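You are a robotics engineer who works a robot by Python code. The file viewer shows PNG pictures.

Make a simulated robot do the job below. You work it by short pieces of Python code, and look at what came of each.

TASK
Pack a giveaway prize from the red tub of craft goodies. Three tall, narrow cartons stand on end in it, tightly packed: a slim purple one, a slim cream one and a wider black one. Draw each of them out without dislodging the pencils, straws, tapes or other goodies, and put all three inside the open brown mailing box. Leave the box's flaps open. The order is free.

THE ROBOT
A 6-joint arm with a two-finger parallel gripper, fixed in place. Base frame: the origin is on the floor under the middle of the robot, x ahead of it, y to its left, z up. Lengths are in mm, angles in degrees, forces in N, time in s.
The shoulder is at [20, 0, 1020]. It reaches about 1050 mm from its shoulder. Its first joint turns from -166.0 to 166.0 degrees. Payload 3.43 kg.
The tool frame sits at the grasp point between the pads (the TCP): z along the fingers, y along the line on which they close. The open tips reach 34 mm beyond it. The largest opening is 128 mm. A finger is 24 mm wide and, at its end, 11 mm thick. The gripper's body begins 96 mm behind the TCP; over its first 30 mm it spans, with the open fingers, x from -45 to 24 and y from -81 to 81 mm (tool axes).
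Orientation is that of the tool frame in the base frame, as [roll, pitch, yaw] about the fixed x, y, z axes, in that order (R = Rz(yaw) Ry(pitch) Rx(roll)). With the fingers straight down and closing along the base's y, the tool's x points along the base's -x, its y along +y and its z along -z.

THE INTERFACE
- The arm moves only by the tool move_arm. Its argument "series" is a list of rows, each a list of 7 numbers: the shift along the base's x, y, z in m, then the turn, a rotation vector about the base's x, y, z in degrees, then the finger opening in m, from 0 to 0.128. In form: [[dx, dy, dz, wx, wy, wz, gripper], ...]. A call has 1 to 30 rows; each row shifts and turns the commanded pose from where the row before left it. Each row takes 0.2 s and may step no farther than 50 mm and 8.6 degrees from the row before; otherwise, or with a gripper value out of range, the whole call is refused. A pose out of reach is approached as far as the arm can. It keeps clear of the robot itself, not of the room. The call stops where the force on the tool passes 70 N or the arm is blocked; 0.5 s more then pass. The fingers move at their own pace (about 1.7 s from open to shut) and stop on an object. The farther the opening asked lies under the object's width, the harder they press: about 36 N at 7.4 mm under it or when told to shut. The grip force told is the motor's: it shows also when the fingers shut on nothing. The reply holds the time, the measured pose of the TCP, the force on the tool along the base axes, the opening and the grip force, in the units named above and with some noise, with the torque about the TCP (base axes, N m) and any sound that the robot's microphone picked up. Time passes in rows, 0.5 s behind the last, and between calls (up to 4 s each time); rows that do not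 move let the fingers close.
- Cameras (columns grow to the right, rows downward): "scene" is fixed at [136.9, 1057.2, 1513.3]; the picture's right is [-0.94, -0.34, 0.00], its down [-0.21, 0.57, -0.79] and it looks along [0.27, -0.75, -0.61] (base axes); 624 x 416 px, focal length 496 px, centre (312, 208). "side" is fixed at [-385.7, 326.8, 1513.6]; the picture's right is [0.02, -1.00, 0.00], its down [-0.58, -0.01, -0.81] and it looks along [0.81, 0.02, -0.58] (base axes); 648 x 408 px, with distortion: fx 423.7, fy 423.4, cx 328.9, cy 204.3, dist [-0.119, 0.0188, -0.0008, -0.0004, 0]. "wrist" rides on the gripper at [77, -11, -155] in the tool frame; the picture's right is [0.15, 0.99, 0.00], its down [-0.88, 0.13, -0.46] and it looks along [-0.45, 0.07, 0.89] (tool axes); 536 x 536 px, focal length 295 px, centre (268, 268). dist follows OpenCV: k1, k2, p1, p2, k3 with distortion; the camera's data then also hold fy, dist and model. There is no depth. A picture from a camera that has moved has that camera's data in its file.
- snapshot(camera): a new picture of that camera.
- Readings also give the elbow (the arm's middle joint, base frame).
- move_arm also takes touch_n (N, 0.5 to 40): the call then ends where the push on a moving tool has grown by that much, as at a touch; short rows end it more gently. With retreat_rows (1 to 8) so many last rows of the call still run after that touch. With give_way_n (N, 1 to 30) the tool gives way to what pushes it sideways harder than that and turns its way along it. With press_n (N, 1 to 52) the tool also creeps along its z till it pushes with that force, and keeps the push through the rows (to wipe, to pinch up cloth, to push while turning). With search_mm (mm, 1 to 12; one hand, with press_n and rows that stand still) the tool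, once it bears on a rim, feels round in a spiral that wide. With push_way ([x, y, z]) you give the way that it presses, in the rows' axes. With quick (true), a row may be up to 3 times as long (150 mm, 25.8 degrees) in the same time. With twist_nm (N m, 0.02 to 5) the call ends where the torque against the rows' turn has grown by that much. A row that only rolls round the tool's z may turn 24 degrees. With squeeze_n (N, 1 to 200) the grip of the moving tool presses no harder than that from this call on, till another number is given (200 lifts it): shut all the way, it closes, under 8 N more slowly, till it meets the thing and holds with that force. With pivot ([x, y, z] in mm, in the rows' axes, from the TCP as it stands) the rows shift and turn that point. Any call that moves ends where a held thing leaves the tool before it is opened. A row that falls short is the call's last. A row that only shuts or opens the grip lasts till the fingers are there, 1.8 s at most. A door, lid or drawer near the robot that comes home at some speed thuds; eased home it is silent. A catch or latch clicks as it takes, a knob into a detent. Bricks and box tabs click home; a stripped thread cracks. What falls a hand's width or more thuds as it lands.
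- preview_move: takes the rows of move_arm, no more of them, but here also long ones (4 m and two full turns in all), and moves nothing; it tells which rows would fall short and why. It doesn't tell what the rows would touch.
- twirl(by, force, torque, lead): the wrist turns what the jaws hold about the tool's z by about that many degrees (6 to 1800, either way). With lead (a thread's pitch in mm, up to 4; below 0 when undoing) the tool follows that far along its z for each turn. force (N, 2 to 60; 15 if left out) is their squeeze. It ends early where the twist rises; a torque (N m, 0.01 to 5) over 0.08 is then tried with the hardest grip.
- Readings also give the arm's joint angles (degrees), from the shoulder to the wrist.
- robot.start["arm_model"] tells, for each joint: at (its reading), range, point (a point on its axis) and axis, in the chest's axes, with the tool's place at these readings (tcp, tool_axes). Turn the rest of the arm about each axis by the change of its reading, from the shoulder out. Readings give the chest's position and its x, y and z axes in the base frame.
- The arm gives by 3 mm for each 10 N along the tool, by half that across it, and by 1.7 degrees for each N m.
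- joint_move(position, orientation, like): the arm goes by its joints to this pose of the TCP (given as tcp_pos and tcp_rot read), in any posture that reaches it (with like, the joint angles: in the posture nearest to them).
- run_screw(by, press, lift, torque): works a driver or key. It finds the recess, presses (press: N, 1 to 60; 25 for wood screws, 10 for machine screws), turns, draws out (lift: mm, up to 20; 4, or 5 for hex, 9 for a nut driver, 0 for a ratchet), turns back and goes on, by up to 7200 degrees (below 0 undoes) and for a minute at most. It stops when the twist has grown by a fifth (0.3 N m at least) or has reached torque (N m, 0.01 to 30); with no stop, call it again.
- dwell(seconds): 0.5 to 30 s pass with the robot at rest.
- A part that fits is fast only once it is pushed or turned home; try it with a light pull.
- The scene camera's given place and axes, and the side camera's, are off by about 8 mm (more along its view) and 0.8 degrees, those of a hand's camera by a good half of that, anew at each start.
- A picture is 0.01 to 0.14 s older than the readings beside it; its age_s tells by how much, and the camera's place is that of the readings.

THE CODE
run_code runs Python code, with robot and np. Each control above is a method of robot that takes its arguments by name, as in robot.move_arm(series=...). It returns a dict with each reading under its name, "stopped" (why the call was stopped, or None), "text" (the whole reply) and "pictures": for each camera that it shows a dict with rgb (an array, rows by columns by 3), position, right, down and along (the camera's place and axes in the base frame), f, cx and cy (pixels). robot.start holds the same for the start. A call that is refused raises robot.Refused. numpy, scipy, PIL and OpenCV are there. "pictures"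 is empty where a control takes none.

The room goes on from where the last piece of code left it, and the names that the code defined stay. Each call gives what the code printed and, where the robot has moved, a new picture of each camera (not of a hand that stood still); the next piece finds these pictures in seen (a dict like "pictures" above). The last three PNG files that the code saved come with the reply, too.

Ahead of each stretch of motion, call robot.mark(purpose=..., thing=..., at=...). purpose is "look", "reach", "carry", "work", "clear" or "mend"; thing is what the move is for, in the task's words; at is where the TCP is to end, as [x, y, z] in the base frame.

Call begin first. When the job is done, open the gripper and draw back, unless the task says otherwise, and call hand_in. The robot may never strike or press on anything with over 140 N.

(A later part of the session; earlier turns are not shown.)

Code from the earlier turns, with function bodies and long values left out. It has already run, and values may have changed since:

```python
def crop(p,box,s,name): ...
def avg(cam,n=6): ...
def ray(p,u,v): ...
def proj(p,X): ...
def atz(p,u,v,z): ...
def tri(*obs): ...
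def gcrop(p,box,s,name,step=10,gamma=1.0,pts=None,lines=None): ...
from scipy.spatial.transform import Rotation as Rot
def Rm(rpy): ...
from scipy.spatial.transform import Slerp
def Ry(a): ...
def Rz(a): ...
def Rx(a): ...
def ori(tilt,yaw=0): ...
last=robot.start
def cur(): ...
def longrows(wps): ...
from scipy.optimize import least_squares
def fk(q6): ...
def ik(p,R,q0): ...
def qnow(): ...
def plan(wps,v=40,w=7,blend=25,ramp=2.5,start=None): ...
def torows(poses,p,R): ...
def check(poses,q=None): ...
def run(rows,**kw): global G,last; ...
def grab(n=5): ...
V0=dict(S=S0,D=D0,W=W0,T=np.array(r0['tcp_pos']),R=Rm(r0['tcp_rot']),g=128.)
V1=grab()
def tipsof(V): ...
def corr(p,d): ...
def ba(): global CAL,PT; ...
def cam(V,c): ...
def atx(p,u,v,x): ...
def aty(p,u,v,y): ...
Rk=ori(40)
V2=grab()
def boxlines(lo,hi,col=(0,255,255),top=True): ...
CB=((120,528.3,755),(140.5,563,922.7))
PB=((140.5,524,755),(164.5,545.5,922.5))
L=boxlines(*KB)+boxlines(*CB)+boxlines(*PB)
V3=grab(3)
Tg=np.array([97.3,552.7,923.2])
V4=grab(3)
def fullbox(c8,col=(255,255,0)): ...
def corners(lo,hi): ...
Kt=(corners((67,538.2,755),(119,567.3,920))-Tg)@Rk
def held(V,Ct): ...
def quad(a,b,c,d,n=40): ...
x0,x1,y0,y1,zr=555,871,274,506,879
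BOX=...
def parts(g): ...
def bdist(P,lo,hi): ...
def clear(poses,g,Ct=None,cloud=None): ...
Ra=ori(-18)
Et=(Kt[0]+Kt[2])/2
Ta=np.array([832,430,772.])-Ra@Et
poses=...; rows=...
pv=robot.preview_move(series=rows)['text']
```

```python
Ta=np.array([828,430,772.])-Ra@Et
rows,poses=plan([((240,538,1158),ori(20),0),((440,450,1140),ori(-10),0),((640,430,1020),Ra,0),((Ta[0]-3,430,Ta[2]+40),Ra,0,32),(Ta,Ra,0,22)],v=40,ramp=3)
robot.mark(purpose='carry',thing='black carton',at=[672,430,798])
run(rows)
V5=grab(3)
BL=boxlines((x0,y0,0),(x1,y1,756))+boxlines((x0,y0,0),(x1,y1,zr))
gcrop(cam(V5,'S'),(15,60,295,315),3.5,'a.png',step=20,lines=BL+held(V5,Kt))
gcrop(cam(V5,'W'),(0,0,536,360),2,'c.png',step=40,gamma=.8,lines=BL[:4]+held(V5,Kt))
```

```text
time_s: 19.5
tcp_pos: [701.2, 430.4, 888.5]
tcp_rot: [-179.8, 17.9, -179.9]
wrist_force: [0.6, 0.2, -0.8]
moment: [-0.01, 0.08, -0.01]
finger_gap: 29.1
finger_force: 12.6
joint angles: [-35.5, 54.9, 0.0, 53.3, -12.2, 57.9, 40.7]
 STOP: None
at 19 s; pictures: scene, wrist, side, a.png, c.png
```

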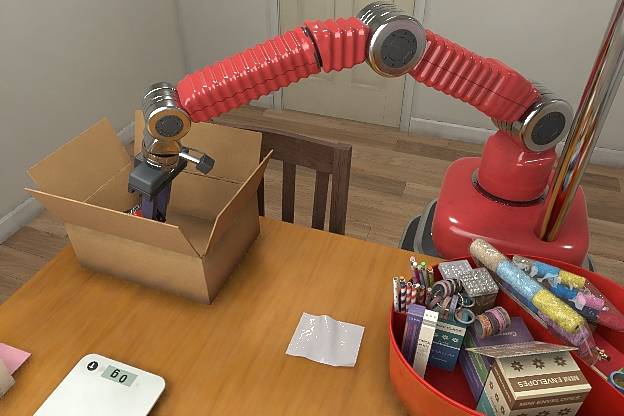

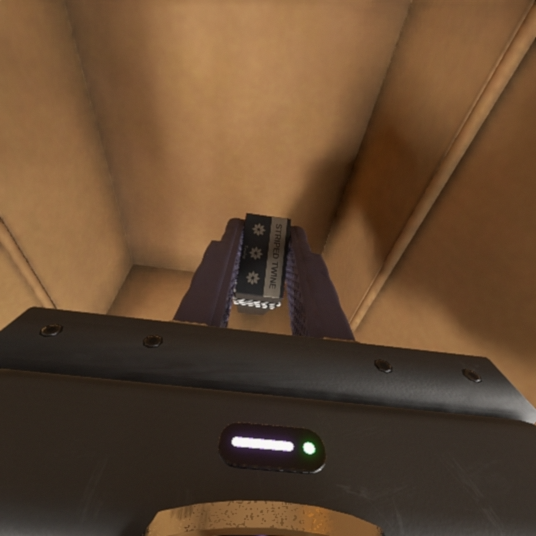

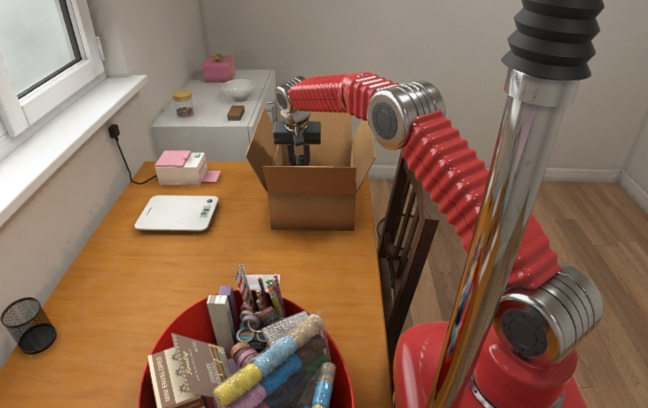

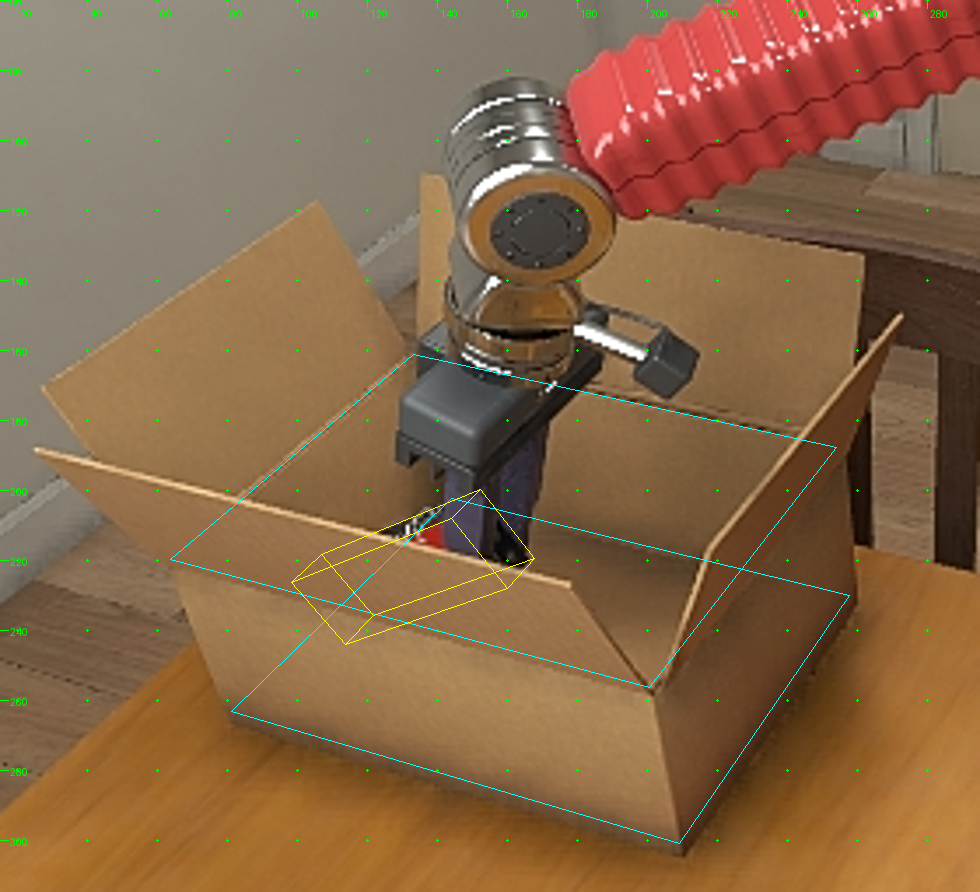

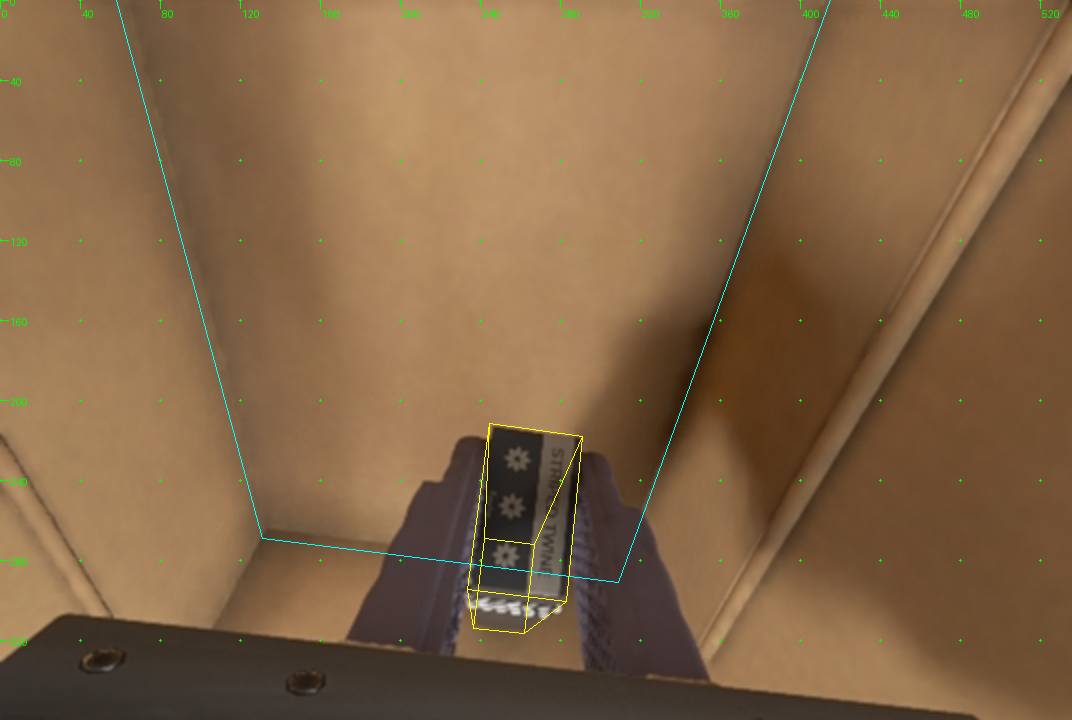

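```python
Wc=cam(V5,'W')
print(tri((Wc,134,264),(cam(V0,'S'),145.5,203.5)),atz(Wc,134,264,754),atz(Wc,64,0,754),atz(Wc,412,0,754))
def arcposes(Ta,Ra,Et,Gt,Rend,zf,zG_end,step=8,g=0):
    """lower the far edge Et to the floor zf, then swing the grip point Gt about it"""
    E=Ta+Ra@Et;G0=Ta+Ra@Gt;dz=E[2]-zf
    h=(G0-E).copy();h[2]=0;rad=np.linalg.norm(G0-E);a0=np.arcsin((G0-E)[2]/rad);h/=np.linalg.norm(h)
    a1=np.arcsin((zG_end-zf)/rad);Ef=E-[0,0,dz]
    Lt=dz+rad*(a0-a1);n=int(np.ceil(Lt/step))+2
    wts=np.ones(n);wts[0]=.5;wts[-3:]=[.75,.5,.25];ss=np.cumsum(wts)/wts.sum()*Lt
    sl=Slerp([0,Lt+1e-6],Rot.from_matrix([Ra,Rend]));out=[]
    for s in ss:
        if s<dz: Gp=G0-[0,0,s];R=Ra
        else:
            a=a0-(s-dz)/rad;Gp=Ef+rad*(np.cos(a)*h+np.array([0,0,np.sin(a)]));R=sl((s-dz)/(Lt-dz)*Lt).as_matrix()
        out.append((Gp-R@Gt,R,g))
    return out
def tiplow(p,R): return min((p+R@np.array([sx*12,0,34]))[2] for sx in(-1,1))
Gt=(np.array([86.5,552.7,908.5])-Tg)@Rk;print(Gt)
Tn=np.array([701.3,430.2,887.8])
poses=arcposes(Tn,Ra,Et,Gt,ori(-11),754,779)
check(poses);clear(poses,42);print(poses[-1][0],tiplow(*poses[-1][:2]))
rows=torows(poses,Tn,Ra)
run(rows,touch_n=12)
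V6=grab(3)
```

```text
(array([861.5, 279.4, 757.6]), [1.5, 1.5]) [863.2 278.3 754. ] [613.6 276.8 754. ] [581.6 504.7 754. ]
[-1.2  0.  18.2]
n 15 err 0.0 min [-35.7  54.8  54.2 -12.6  54.4  39.5] max [-35.5  59.5  57.9  -7.8  56.8  41.3]
{'fing': (38.8, 0), 'body': (9.9, 14), 'cam': (4.2, 14), 'wrist': (40.9, 14)}
[670.6 430.2 796.6] 760.9791539382896
time_s: 23.9
tcp_pos: [671.5, 431.6, 798.5]
tcp_rot: [-179.8, 11.5, -179.8]
wrist_force: [-0.5, 0.2, 1.0]
moment: [0.08, -0.27, 0.04]
finger_gap: 29.4
finger_force: 14.5
joint angles: [-35.7, 59.1, 0.0, 57.6, -8.4, 54.3, 39.9]
 STOP: None
at 24 s; pictures: scene, wrist, side
```

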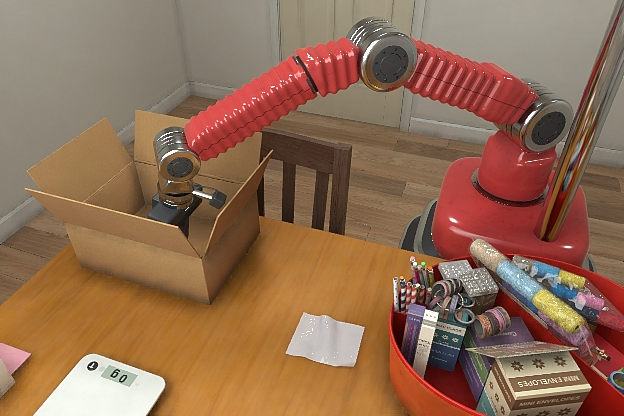

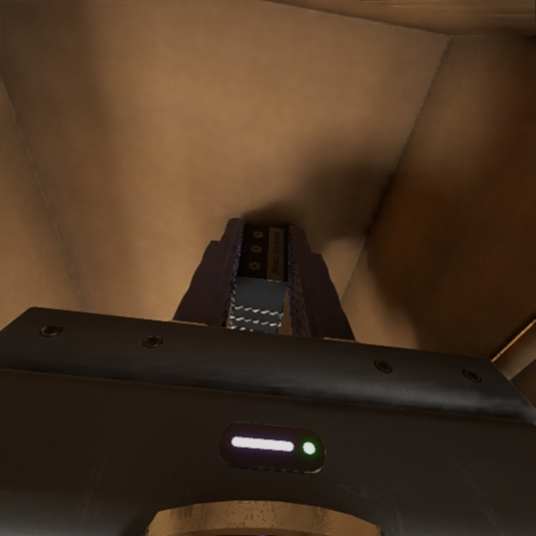

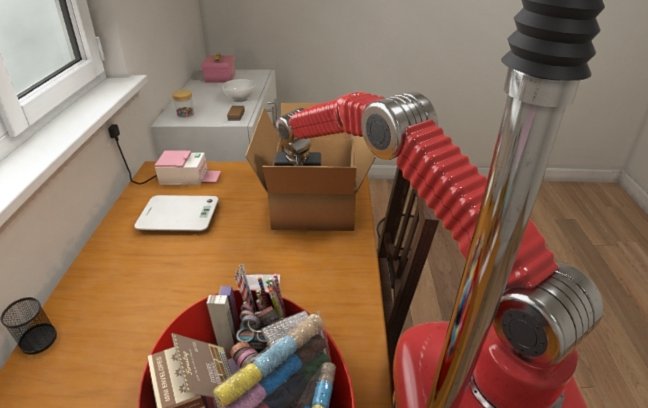

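```python
gcrop(cam(V6,'W'),(170,170,370,350),5,'c.png',gamma=.55)
Wc=cam(V6,'W')
print(atz(Wc,450,36,754),atz(Wc,2,75,754))
Rc=ori(30,90)
tipc=np.array([129.7,548.7+12*np.cos(np.radians(30)),889.]);Tc=tipc-34*Rc[:,2];print(Tc)
prec=Tc+np.array([0,22,62])
Tn=cur()[0]
rows,poses=plan([(Tn+[8,-1,55],ori(-11),42,20),((665,428,980),ori(-13),42),((610,440,1065),ori(-12,8),42),((400,520,1075),ori(10,48),38),((175,590,1020),ori(27,86),38),(prec,Rc,38,25)],v=42,w=7.5,ramp=3,start=(Tn,cur()[1],42))
check(poses);clear(poses,42)
for z,t in [(0,30),(80,30),(110,30),(130,28),(160,24),(200,18)]: print(z,t,ik(Tc+[0,0,z],ori(t,90),np.array([-80,40,55,-5,105,-10.])))
```

```text
[555.  504.2 754. ] [604.3 277.  754. ]
[129.7 576.1 918.4]
n 26 err 0.0 min [-81.4  38.1  52.   -8.3  55.   -9.1] max [-35.3  59.2  56.8   0.2 107.8  39.7]
{'fing': (37.2, 0), 'body': (10.4, 0), 'cam': (6.2, 0), 'wrist': (41.1, 0)}
0 30 (array([-81.1,  48.3,  64.4,  -4.5,  97. ,  -8.3]), np.float64(1.8027757837844854e-13))
80 30 (array([-81.1,  45.1,  58.5,  -4.6, 106. ,  -9. ]), np.float64(1.784614130754678e-13))
110 30 (array([-81.1,  44.5,  55.4,  -4.7, 109.8,  -9.3]), np.float64(2.6210974860762156e-13))
130 28 (array([-81. ,  42.6,  55.1,  -4.5, 109.9,  -9.5]), np.float64(2.8568465953378844e-12))
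160 24 (array([-80.8,  39.3,  55.4,  -3.9, 108.9,  -9.7]), np.float64(5.183468110329233e-13))
200 18 (array([-80.4,  34.9,  55.9,  -3.1, 107. , -10. ]), np.float64(1.8810659070822073e-13))
at 24 s; pictures: c.png
```

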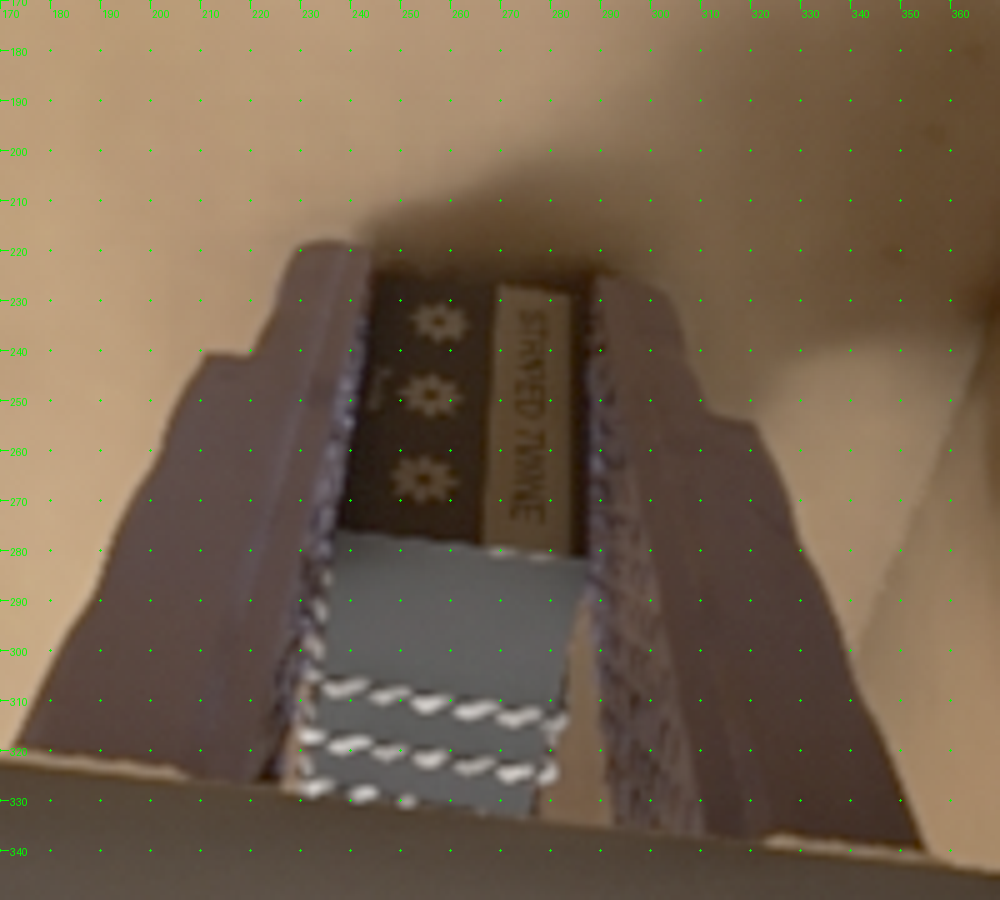

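```python
robot.mark(purpose='clear',thing='black carton',at=Tn.tolist())
R6=cur()[1]
run([[0,0,0,0,0,0,0.042]])
Wrel=last['pictures'].get('wrist') or robot.snapshot(camera='wrist')['pictures']['wrist']
gcrop(Wrel,(170,170,370,350),4,'b.png',gamma=.55)
if last['finger_gap']>38:
    robot.mark(purpose='reach',thing='cream carton',at=Tc.tolist())
    run(rows)
    V7=grab()
    L2=boxlines(*CB)+boxlines(*PB)
    gcrop(cam(V7,'W'),(170,130,370,330),5,'c.png',pts=proj(cam(V7,'W'),tipsof(V7)),lines=L2)
    gcrop(cam(V7,'D'),(160,250,270,360),8,'a.png',pts=proj(cam(V7,'D'),tipsof(V7)),lines=L2)
    print(prec)
```

```text
time_s: 24.8
tcp_pos: [670.3, 430.5, 797.4]
tcp_rot: [-179.7, 11.0, -179.7]
wrist_force: [0.5, 0.6, -0.8]
mean force: [-0.04, 0.39, 0.98]
moment: [0.0, 0.03, -0.02]
finger_gap: 42.3
finger_force: 0.1
joint angles: [-35.7, 59.4, 0.0, 57.0, -8.1, 55.1, 39.5]
 STOP: None
time_s: 30.2
tcp_pos: [129.9, 596.6, 980.4]
tcp_rot: [-179.9, -30.6, -90.0]
wrist_force: [-0.1, 0.1, 0.6]
moment: [-0.02, 0.0, -0.01]
finger_gap: 39.1
finger_force: 0.0
joint angles: [-81.5, 50.2, 0.0, 52.2, -4.6, 107.9, -8.7]
 STOP: None
[129.7 598.1 980.4]
at 30 s; pictures: scene, wrist, side, b.png, c.png, a.png
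```

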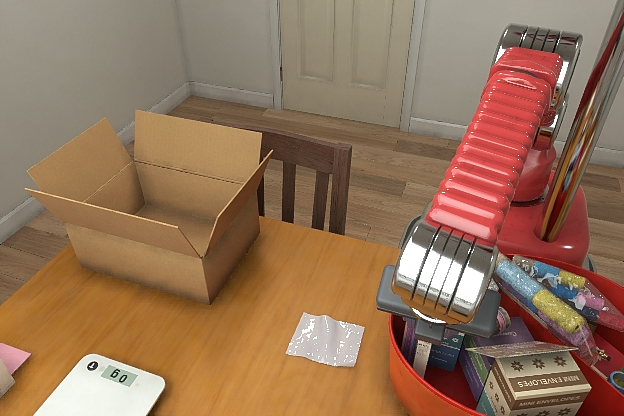

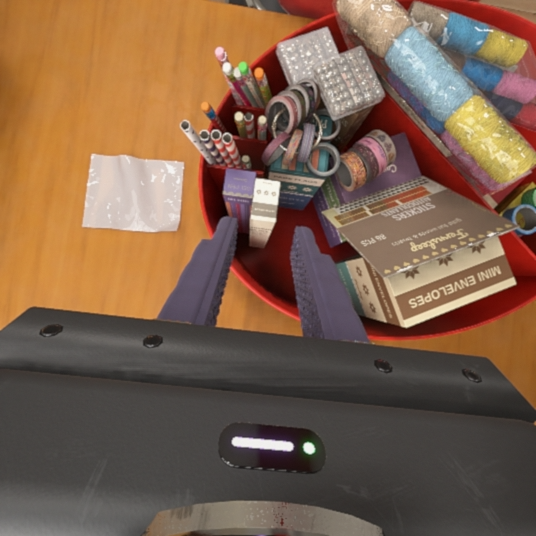

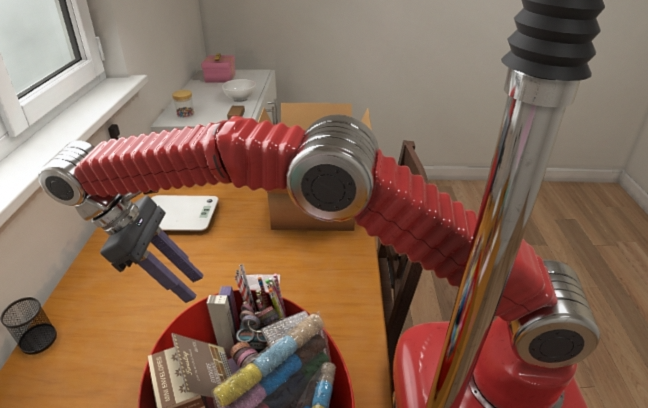

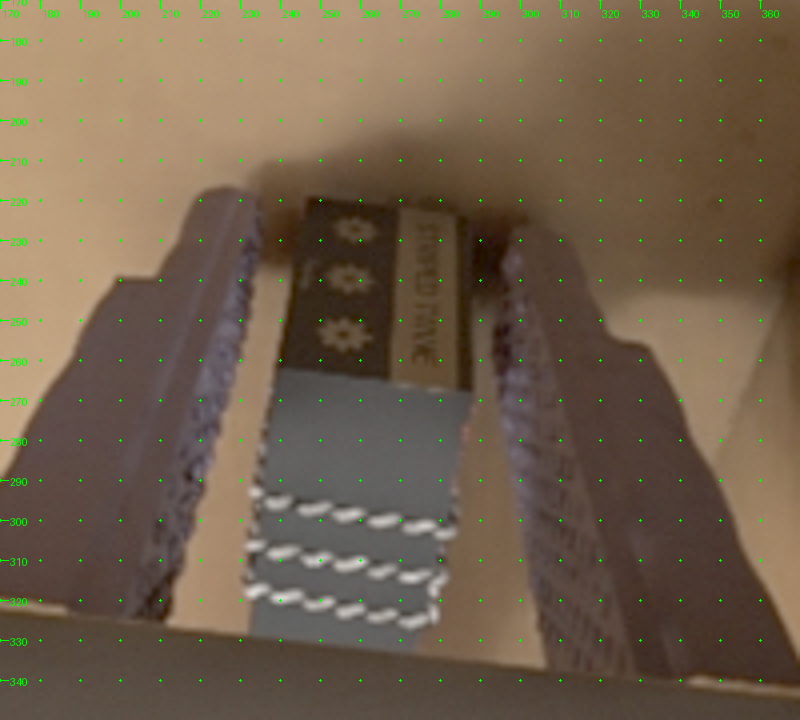

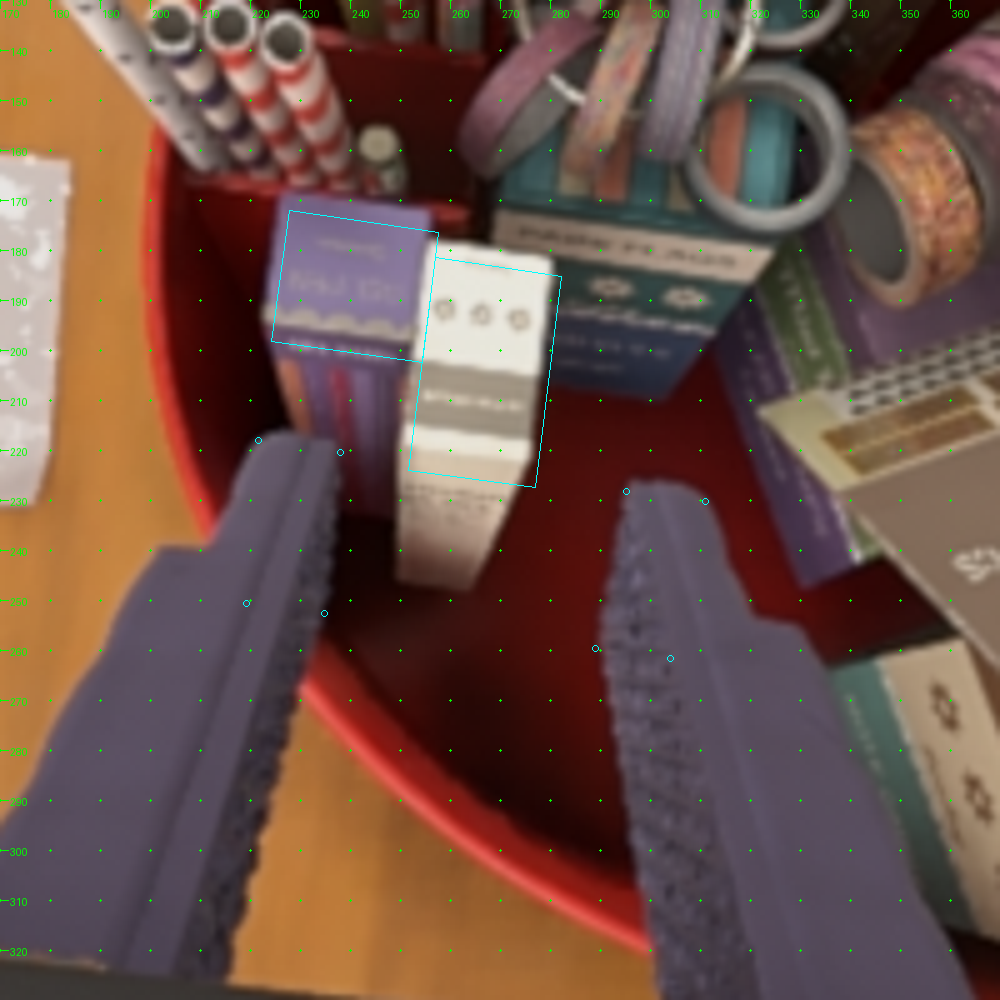

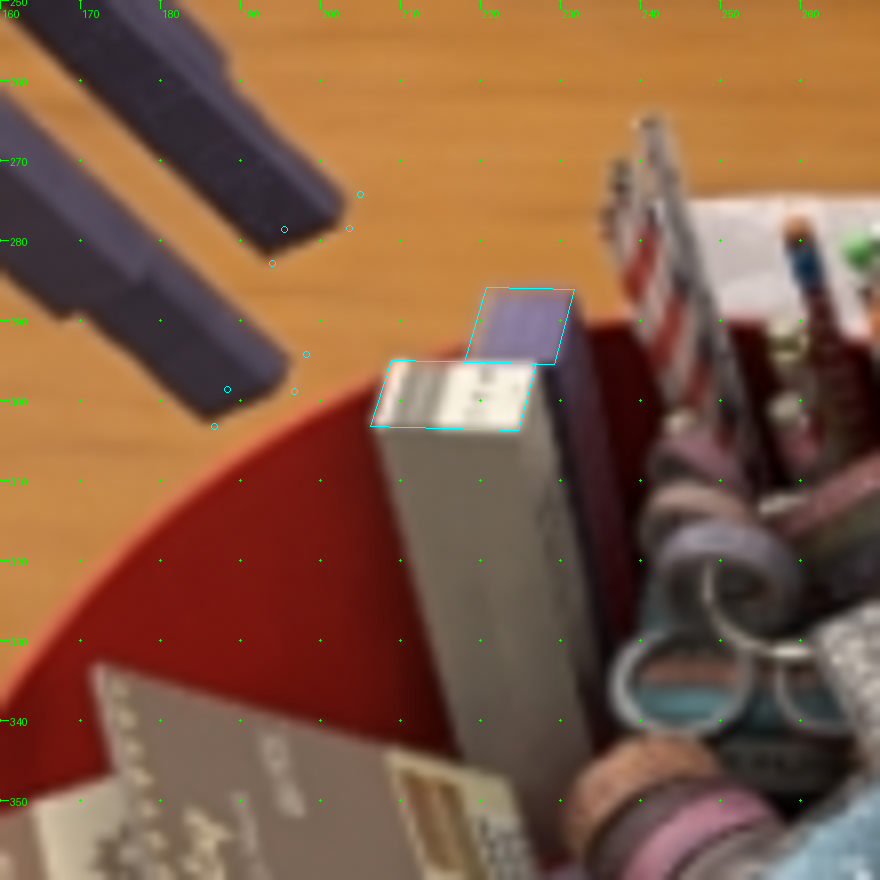

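```python
Vs=[V0,V1,V2,V3,V4,V5,V6,V7]
cp=np.mean([V['R'].T@(cam(V,'W')['position']-V['T']) for V in Vs],0)
cR=Rot.from_matrix([V['R'].T@np.array([cam(V,'W')[k] for k in('right','down','along')]).T for V in Vs]).mean().as_matrix()
print(cp)
def wcam(V,T=None,R=None):
    T=V['T'] if T is None else T;R=V['R'] if R is None else R
    q=dict(V['W']);q['position']=T+R@cp;q['right'],q['down'],q['along']=(R@cR).T;return q
print(proj(wcam(V7),tipsof(V7))[[4,6]],'seen (237.7,218) (295.7,226)')
obsW=[((164.5,524,922.5),(226,168)),((140.5,524,922.5),(256,172)),((164.5,545.5,922.5),(222.3,194.8)),((140.5,528.3,922.7),(255.3,177.7)),((120,528.3,922.7),(280.5,181.3)),((120,562.6,922.7),(275.7,222.5)),((140.5,562.6,922.7),(249.7,219.3))]
obsD=[((-12,19.5,34),None),((-12,-19.5,34),(193.5,282)),((12,-19.5,34),(202.5,277.7)),((-12,30.5,34),(186,302.5)),((12,30.5,34),(195.3,297.7))][1:]
def f(x):
    T=V7['T']+x[:3];R=Rot.from_rotvec(np.radians(x[3:])).as_matrix()@V7['R']
    r=[x[:3]/1.5,x[3:]/.2]
    for X,uv in obsW:r.append((proj(wcam(V7,T,R),X)[0]-uv)/1.5)
    for t,uv in obsD:r.append((proj(cam(V7,'D'),T+R@np.array(t))[0]-uv)/1)
    return np.concatenate(r)
s=least_squares(f,np.zeros(6));print(s.x,s.fun);T7=V7['T']+s.x[:3];print(T7)
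```

```text
[  75.7   -8.6 -158. ]
[[238.1 219.5]
 [295.1 227.4]] seen (237.7,218) (295.7,226)
[-1.2  2.3  1.1  0.1  0.1 -0.1] [-0.8  1.5  0.7  0.4  0.4 -0.3  0.5  0.5  0.3  0.8  0.6  0.   0.3  0.3  0.3  0.4  0.1  0.6  0.5  0.4 -1.   1.  -0.3  0.9 -0.8  0.8 -0.1  1.3]
[128.7 598.9 981.5]
at 30 s; pictures: none, as the robot has not moved
```

```python
Rc=V7['R'];Tc=np.array([129.8,576.4,919.])
rows,poses=plan([(Tc,Rc,39)],v=12,ramp=2,start=(np.array([128.9,598.5,981.3]),Rc,39))
run(rows)
V8=grab(4)
gcrop(wcam(V8),(170,150,370,340),5,'c.png',lines=L2)
gcrop(cam(V8,'D'),(170,270,260,360),9,'a.png',pts=proj(cam(V8,'D'),tipsof(V8)),lines=L2)
```

```text
time_s: 32.3
tcp_pos: [129.2, 575.2, 916.8]
tcp_rot: [180.0, -30.4, -90.1]
wrist_force: [-0.2, -0.8, -0.5]
moment: [-0.01, -0.01, 0.02]
finger_gap: 39.1
finger_force: 0.0
joint angles: [-81.2, 48.6, 0.0, 64.2, -4.5, 97.5, -8.1]
 STOP: None
at 32 s; pictures: scene, wrist, side, c.png, a.png
```

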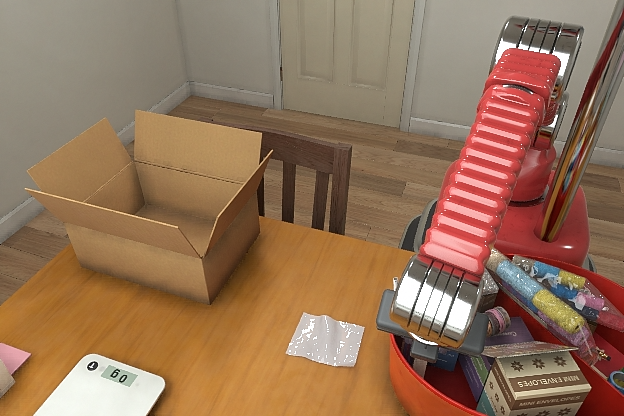

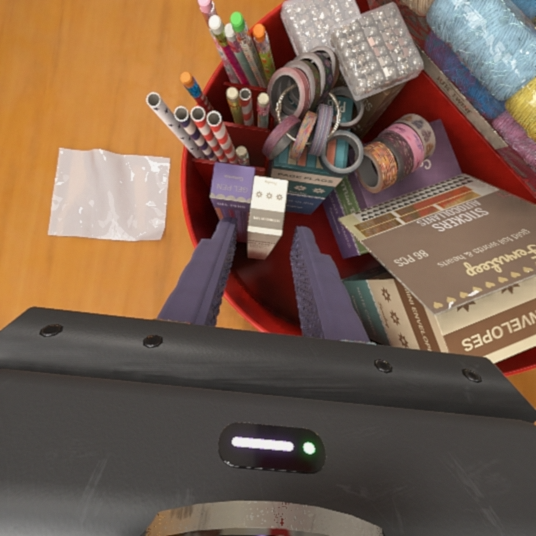

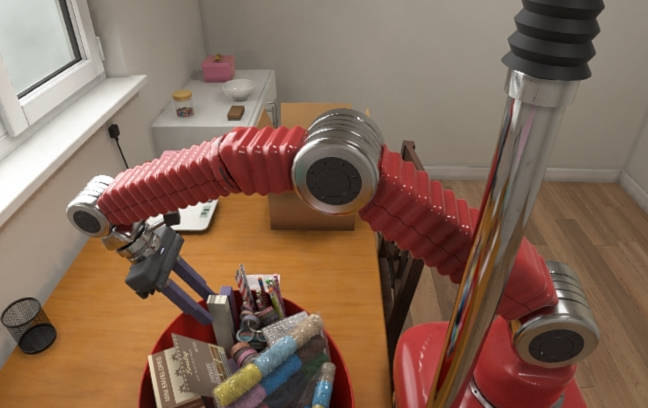

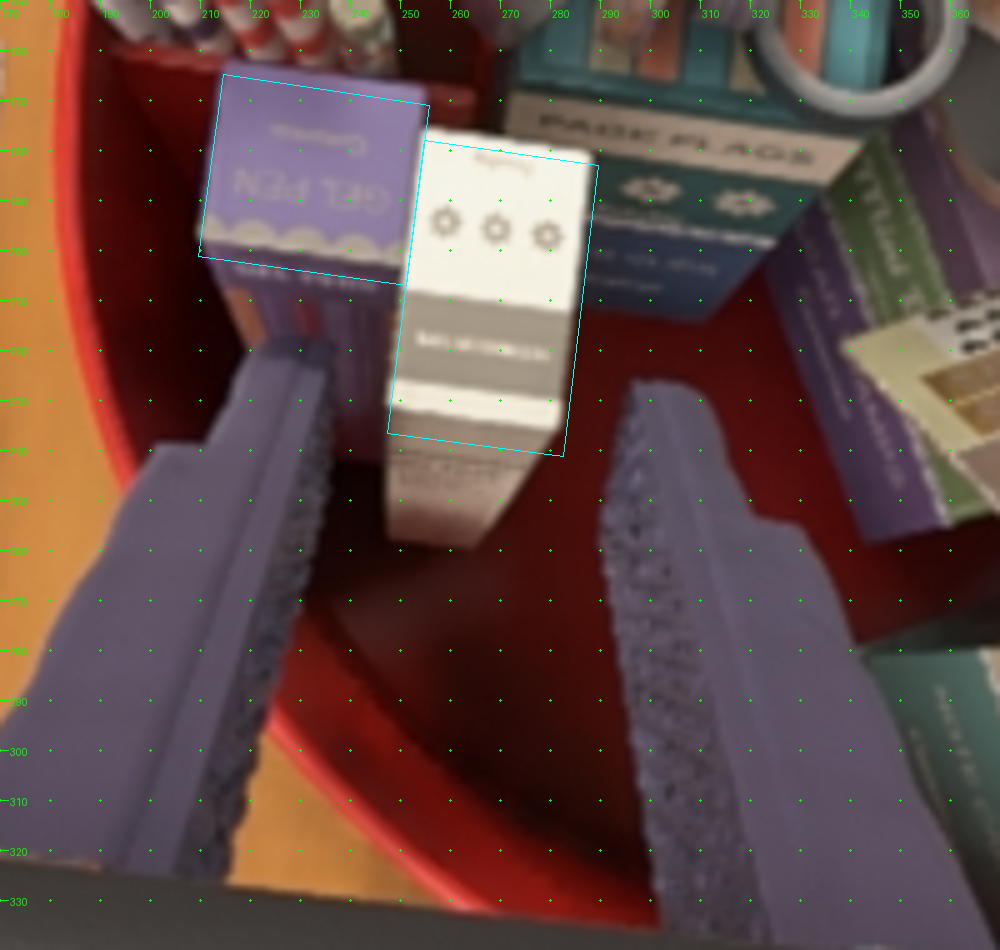

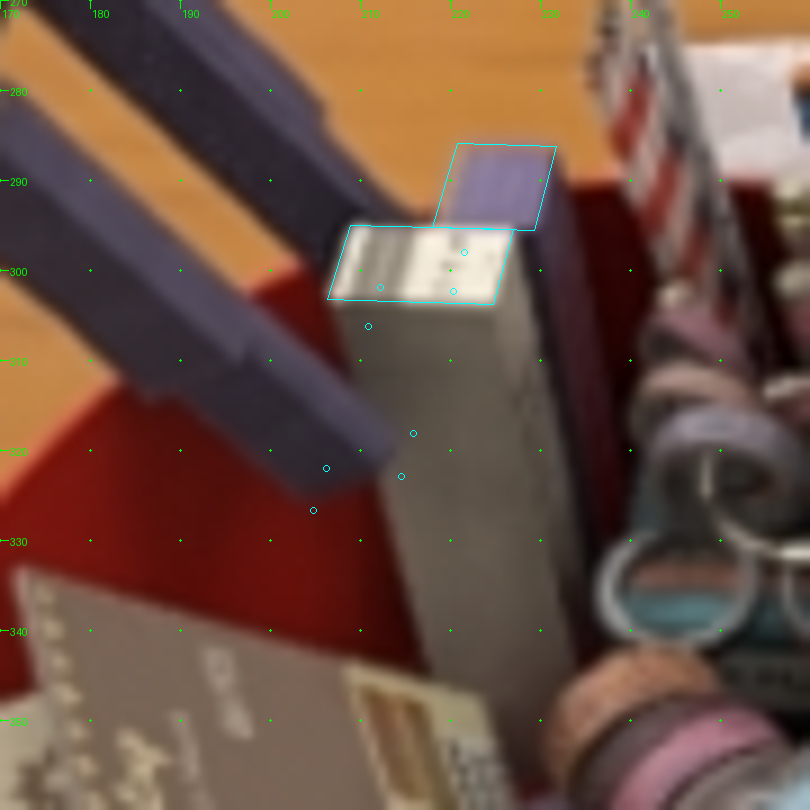

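```python
run([[0,0,0,0,0,0,0.0]],squeeze_n=15)
W9=avg('wrist',2);gcrop(W9,(170,150,370,340),4,'c.png')
if 17<last['finger_gap']<24:
    Tg=np.array([129.5,576.3,917.8]);Rg=Rc
    Ct=(corners((119.2,528,755),(139.8,562,922.7))-Tg)@Rg
    robot.mark(purpose='carry',thing='cream carton',at=[128,585,1120])
    rows,poses=plan([(Tg+[-2.5,0.5,20],Rg,0,8),(Tg+[-5,3,115],Rg,0,18),(Tg+[-5,5,160],ori(26,90),0,25),(Tg+[-2,8,203],ori(21,90),0,25)],ramp=2,start=(Tg,Rg,0))
    if check(poses)<.5:
        run(rows)
        V10=grab(3)
        gcrop(cam(V10,'D'),(120,170,290,360),5,'b.png',lines=boxlines(*PB)+held(V10,Ct))
        gcrop(cam(V10,'S'),(370,190,530,390),5,'a.png',lines=boxlines(*PB)+held(V10,Ct))
```

```text
time_s: 33.8
tcp_pos: [129.6, 575.5, 916.5]
tcp_rot: [179.9, -30.6, -90.1]
wrist_force: [0.3, -1.0, 0.8]
mean force: [0.34, 0.05, 0.04]
moment: [0.02, 0.0, -0.01]
finger_gap: 19.5
finger_force: 12.4
joint angles: [-81.1, 48.7, 0.0, 64.0, -4.5, 97.5, -8.2]
 STOP: None
n 14 err 0.0 min [-81.6  39.2  49.   -4.6  97.9  -9.8] max [-80.9  48.7  63.6  -3.5 112.6  -8.2]
time_s: 37.0
tcp_pos: [126.6, 583.3, 1121.3]
tcp_rot: [179.9, -21.0, -90.0]
wrist_force: [0.5, -0.2, -0.6]
moment: [0.05, 0.01, -0.01]
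finger_gap: 19.5
finger_force: 14.6
joint angles: [-80.8, 38.8, 0.0, 49.6, -3.3, 112.4, -9.9]
 STOP: None
at 37 s; pictures: scene, wrist, side, c.png, b.png, a.png
```

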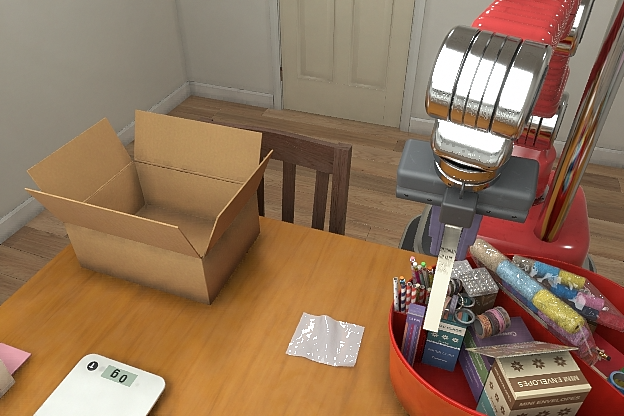

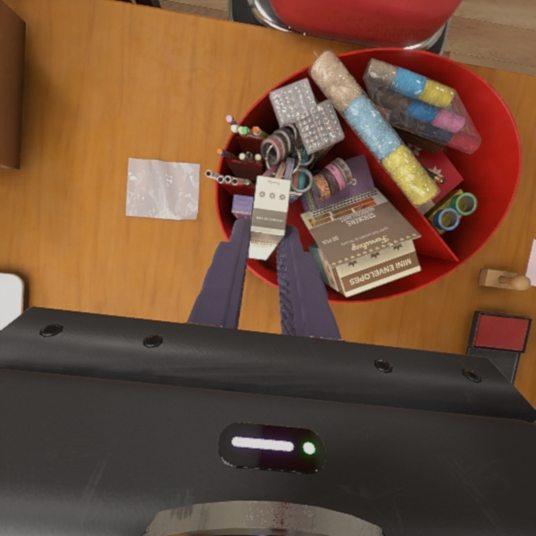

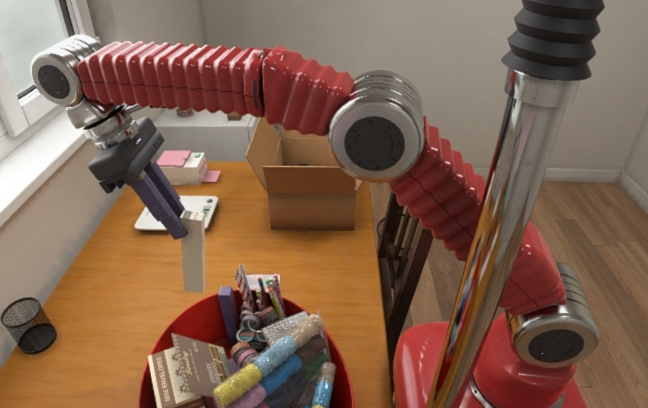

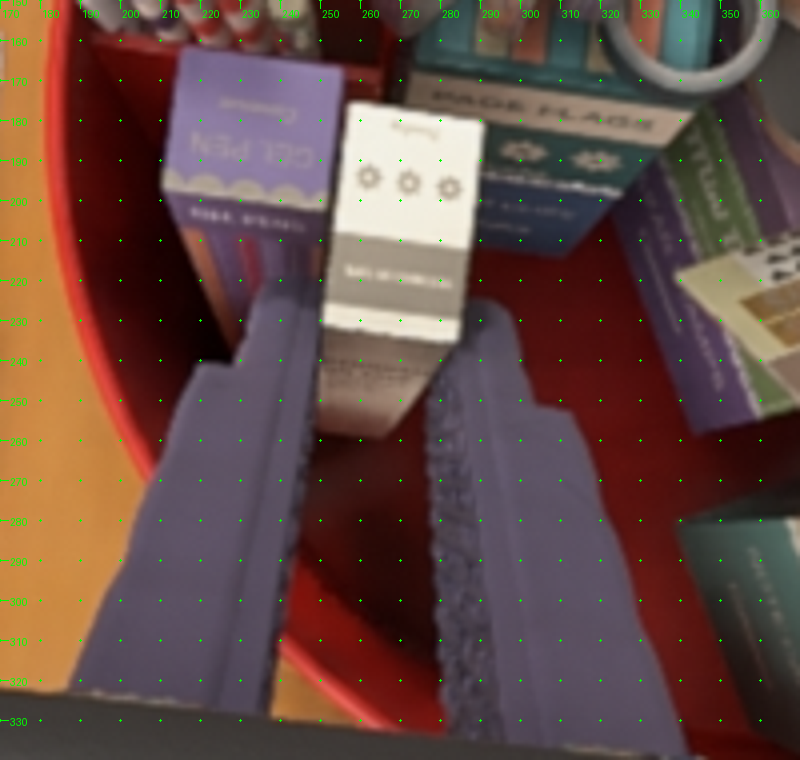

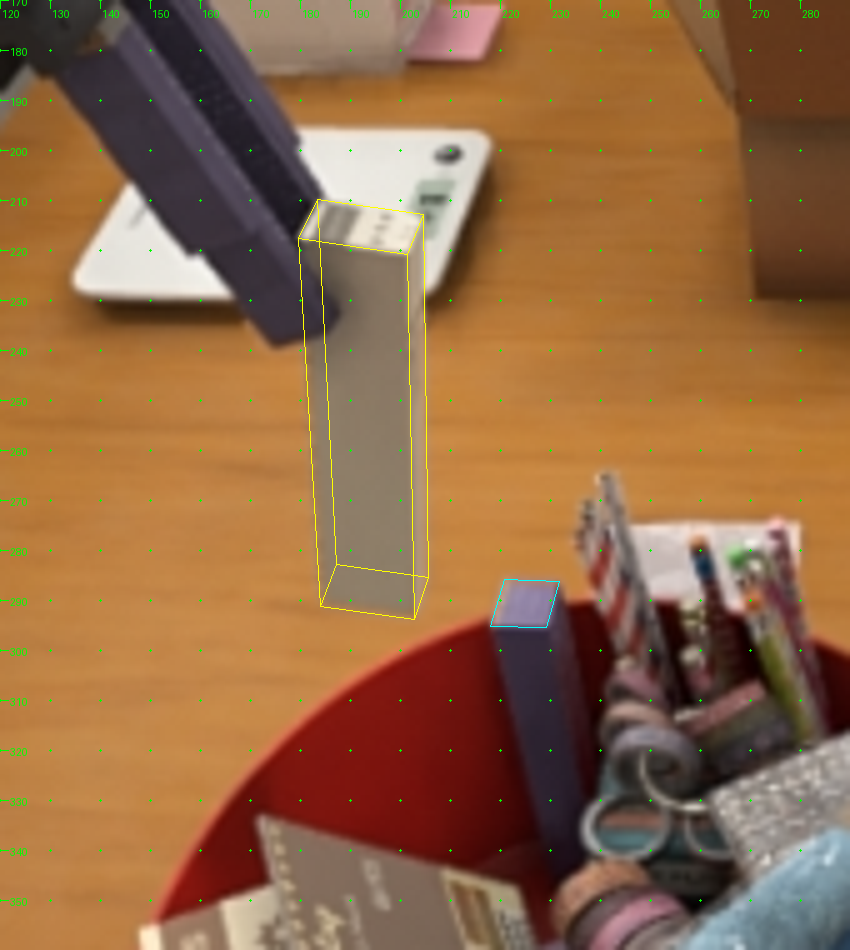

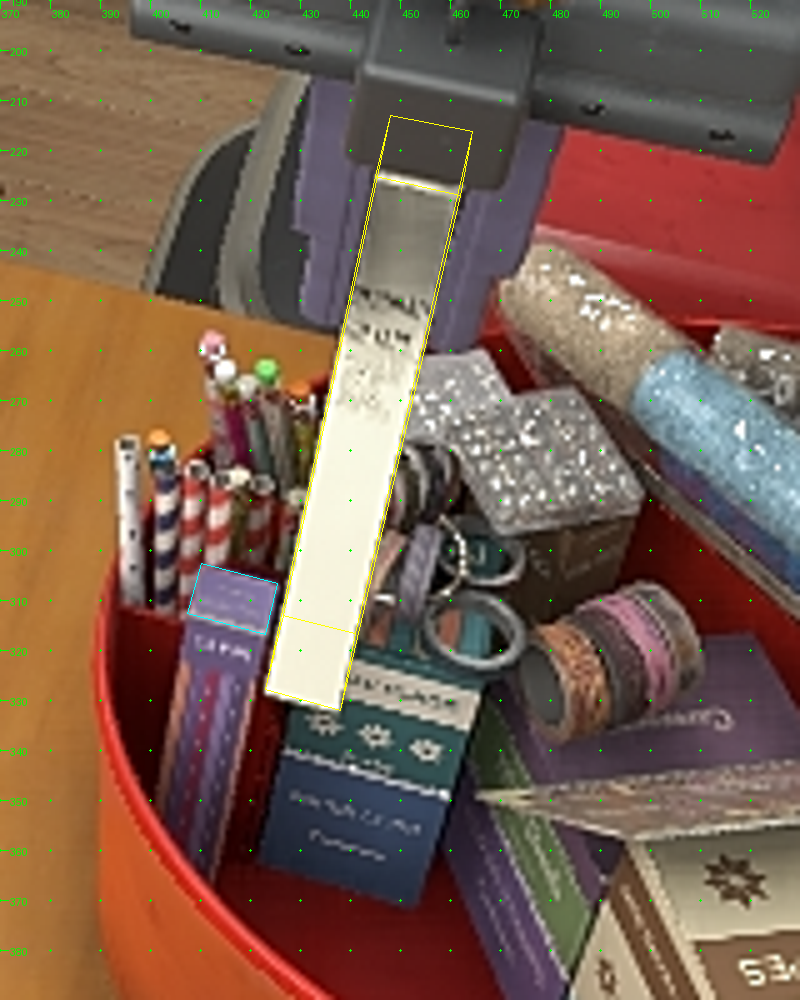

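```python
Et=(Ct[0]+Ct[4])/2;Gt=(np.array([129.5,558,900])-Tg)@Rg
Ra=ori(-19);Ta=np.array([831,382,770.])-Ra@Et;print(Ta,(Ta+Ct@Ra.T).max(0))
rows,poses=plan([((260,550,1160),ori(6,58),0),((440,440,1165),ori(-12,18),0),((560,392,1115),ori(-19,3),0),((660,382,1020),Ra,0),((Ta[0]-3,382,Ta[2]+35),Ra,0,32),(Ta,Ra,0,22)],v=40,w=7.5,ramp=3)
e=check(poses);clear(poses,20,Ct)
ap=arcposes(Ta,Ra,Et,Gt,ori(-11),754,785);check(ap);clear(ap,31);print(ap[-1][0])
print(robot.preview_move(series=rows)['text'])
```

```text
[738.3 381.7 912.3] [853.  392.3 904.6]
n 26 err 0.0 min [-80.4  18.5  49.8 -12.2  58.1  -9.1] max [-30.9  53.8  75.    0.2 112.   39.8]
{'fing': (81.7, 25), 'body': (82.4, 25), 'cam': (90.3, 25), 'wrist': (111.6, 25), 'held': (18.0, 25)}
n 17 err 0.0 min [-31.7  53.4  52.4 -11.5  53.3  35.4] max [-30.9  56.3  61.4  -7.2  57.7  36.4]
{'fing': (76.1, 16), 'body': (44.6, 16), 'cam': (25.8, 16), 'wrist': (75.8, 16)}
[688.1 381.6 810.5]
every row is in reach
at 37 s; pictures: scene, wrist, side
```

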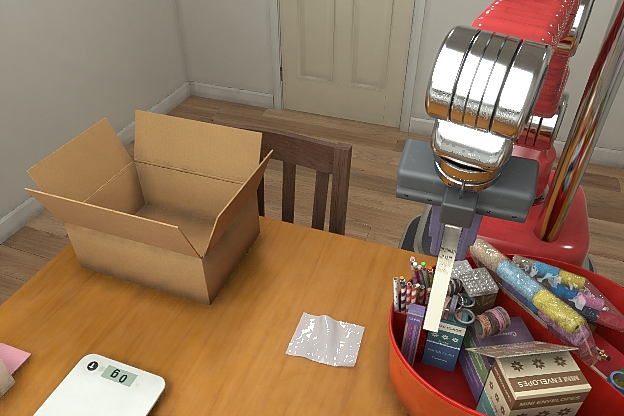

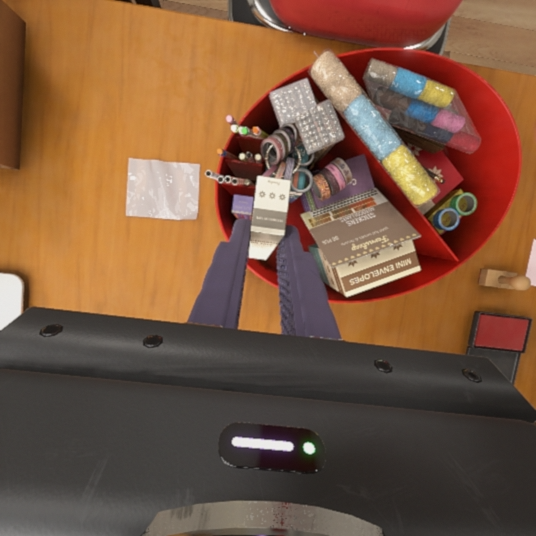

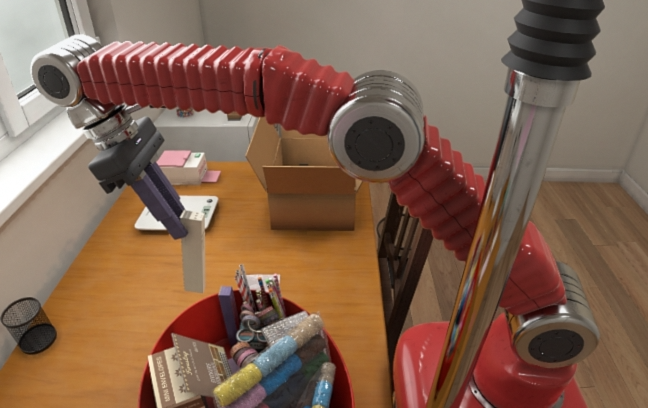

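```python
robot.mark(purpose='carry',thing='cream carton',at=[688,382,810])
run(rows)
V11=grab(3)
KB2=((662,416,754),(827,445,806))
gcrop(wcam(V11),(100,60,460,360),3,'c.png',step=20,gamma=.7,lines=held(V11,Ct)+fullbox(corners(*KB2),(0,255,255)))
gcrop(cam(V11,'S'),(80,130,240,260),6,'a.png',lines=held(V11,Ct))
```

```text
time_s: 43.0
tcp_pos: [738.8, 383.0, 912.7]
tcp_rot: [179.9, 19.3, -180.0]
wrist_force: [0.1, -0.2, -0.5]
moment: [-0.01, -0.01, -0.02]
finger_gap: 19.5
finger_force: 14.0
joint angles: [-30.9, 53.8, 0.0, 52.3, -11.4, 57.7, 35.5]
 STOP: None
at 43 s; pictures: scene, wrist, side, c.png, a.png
```

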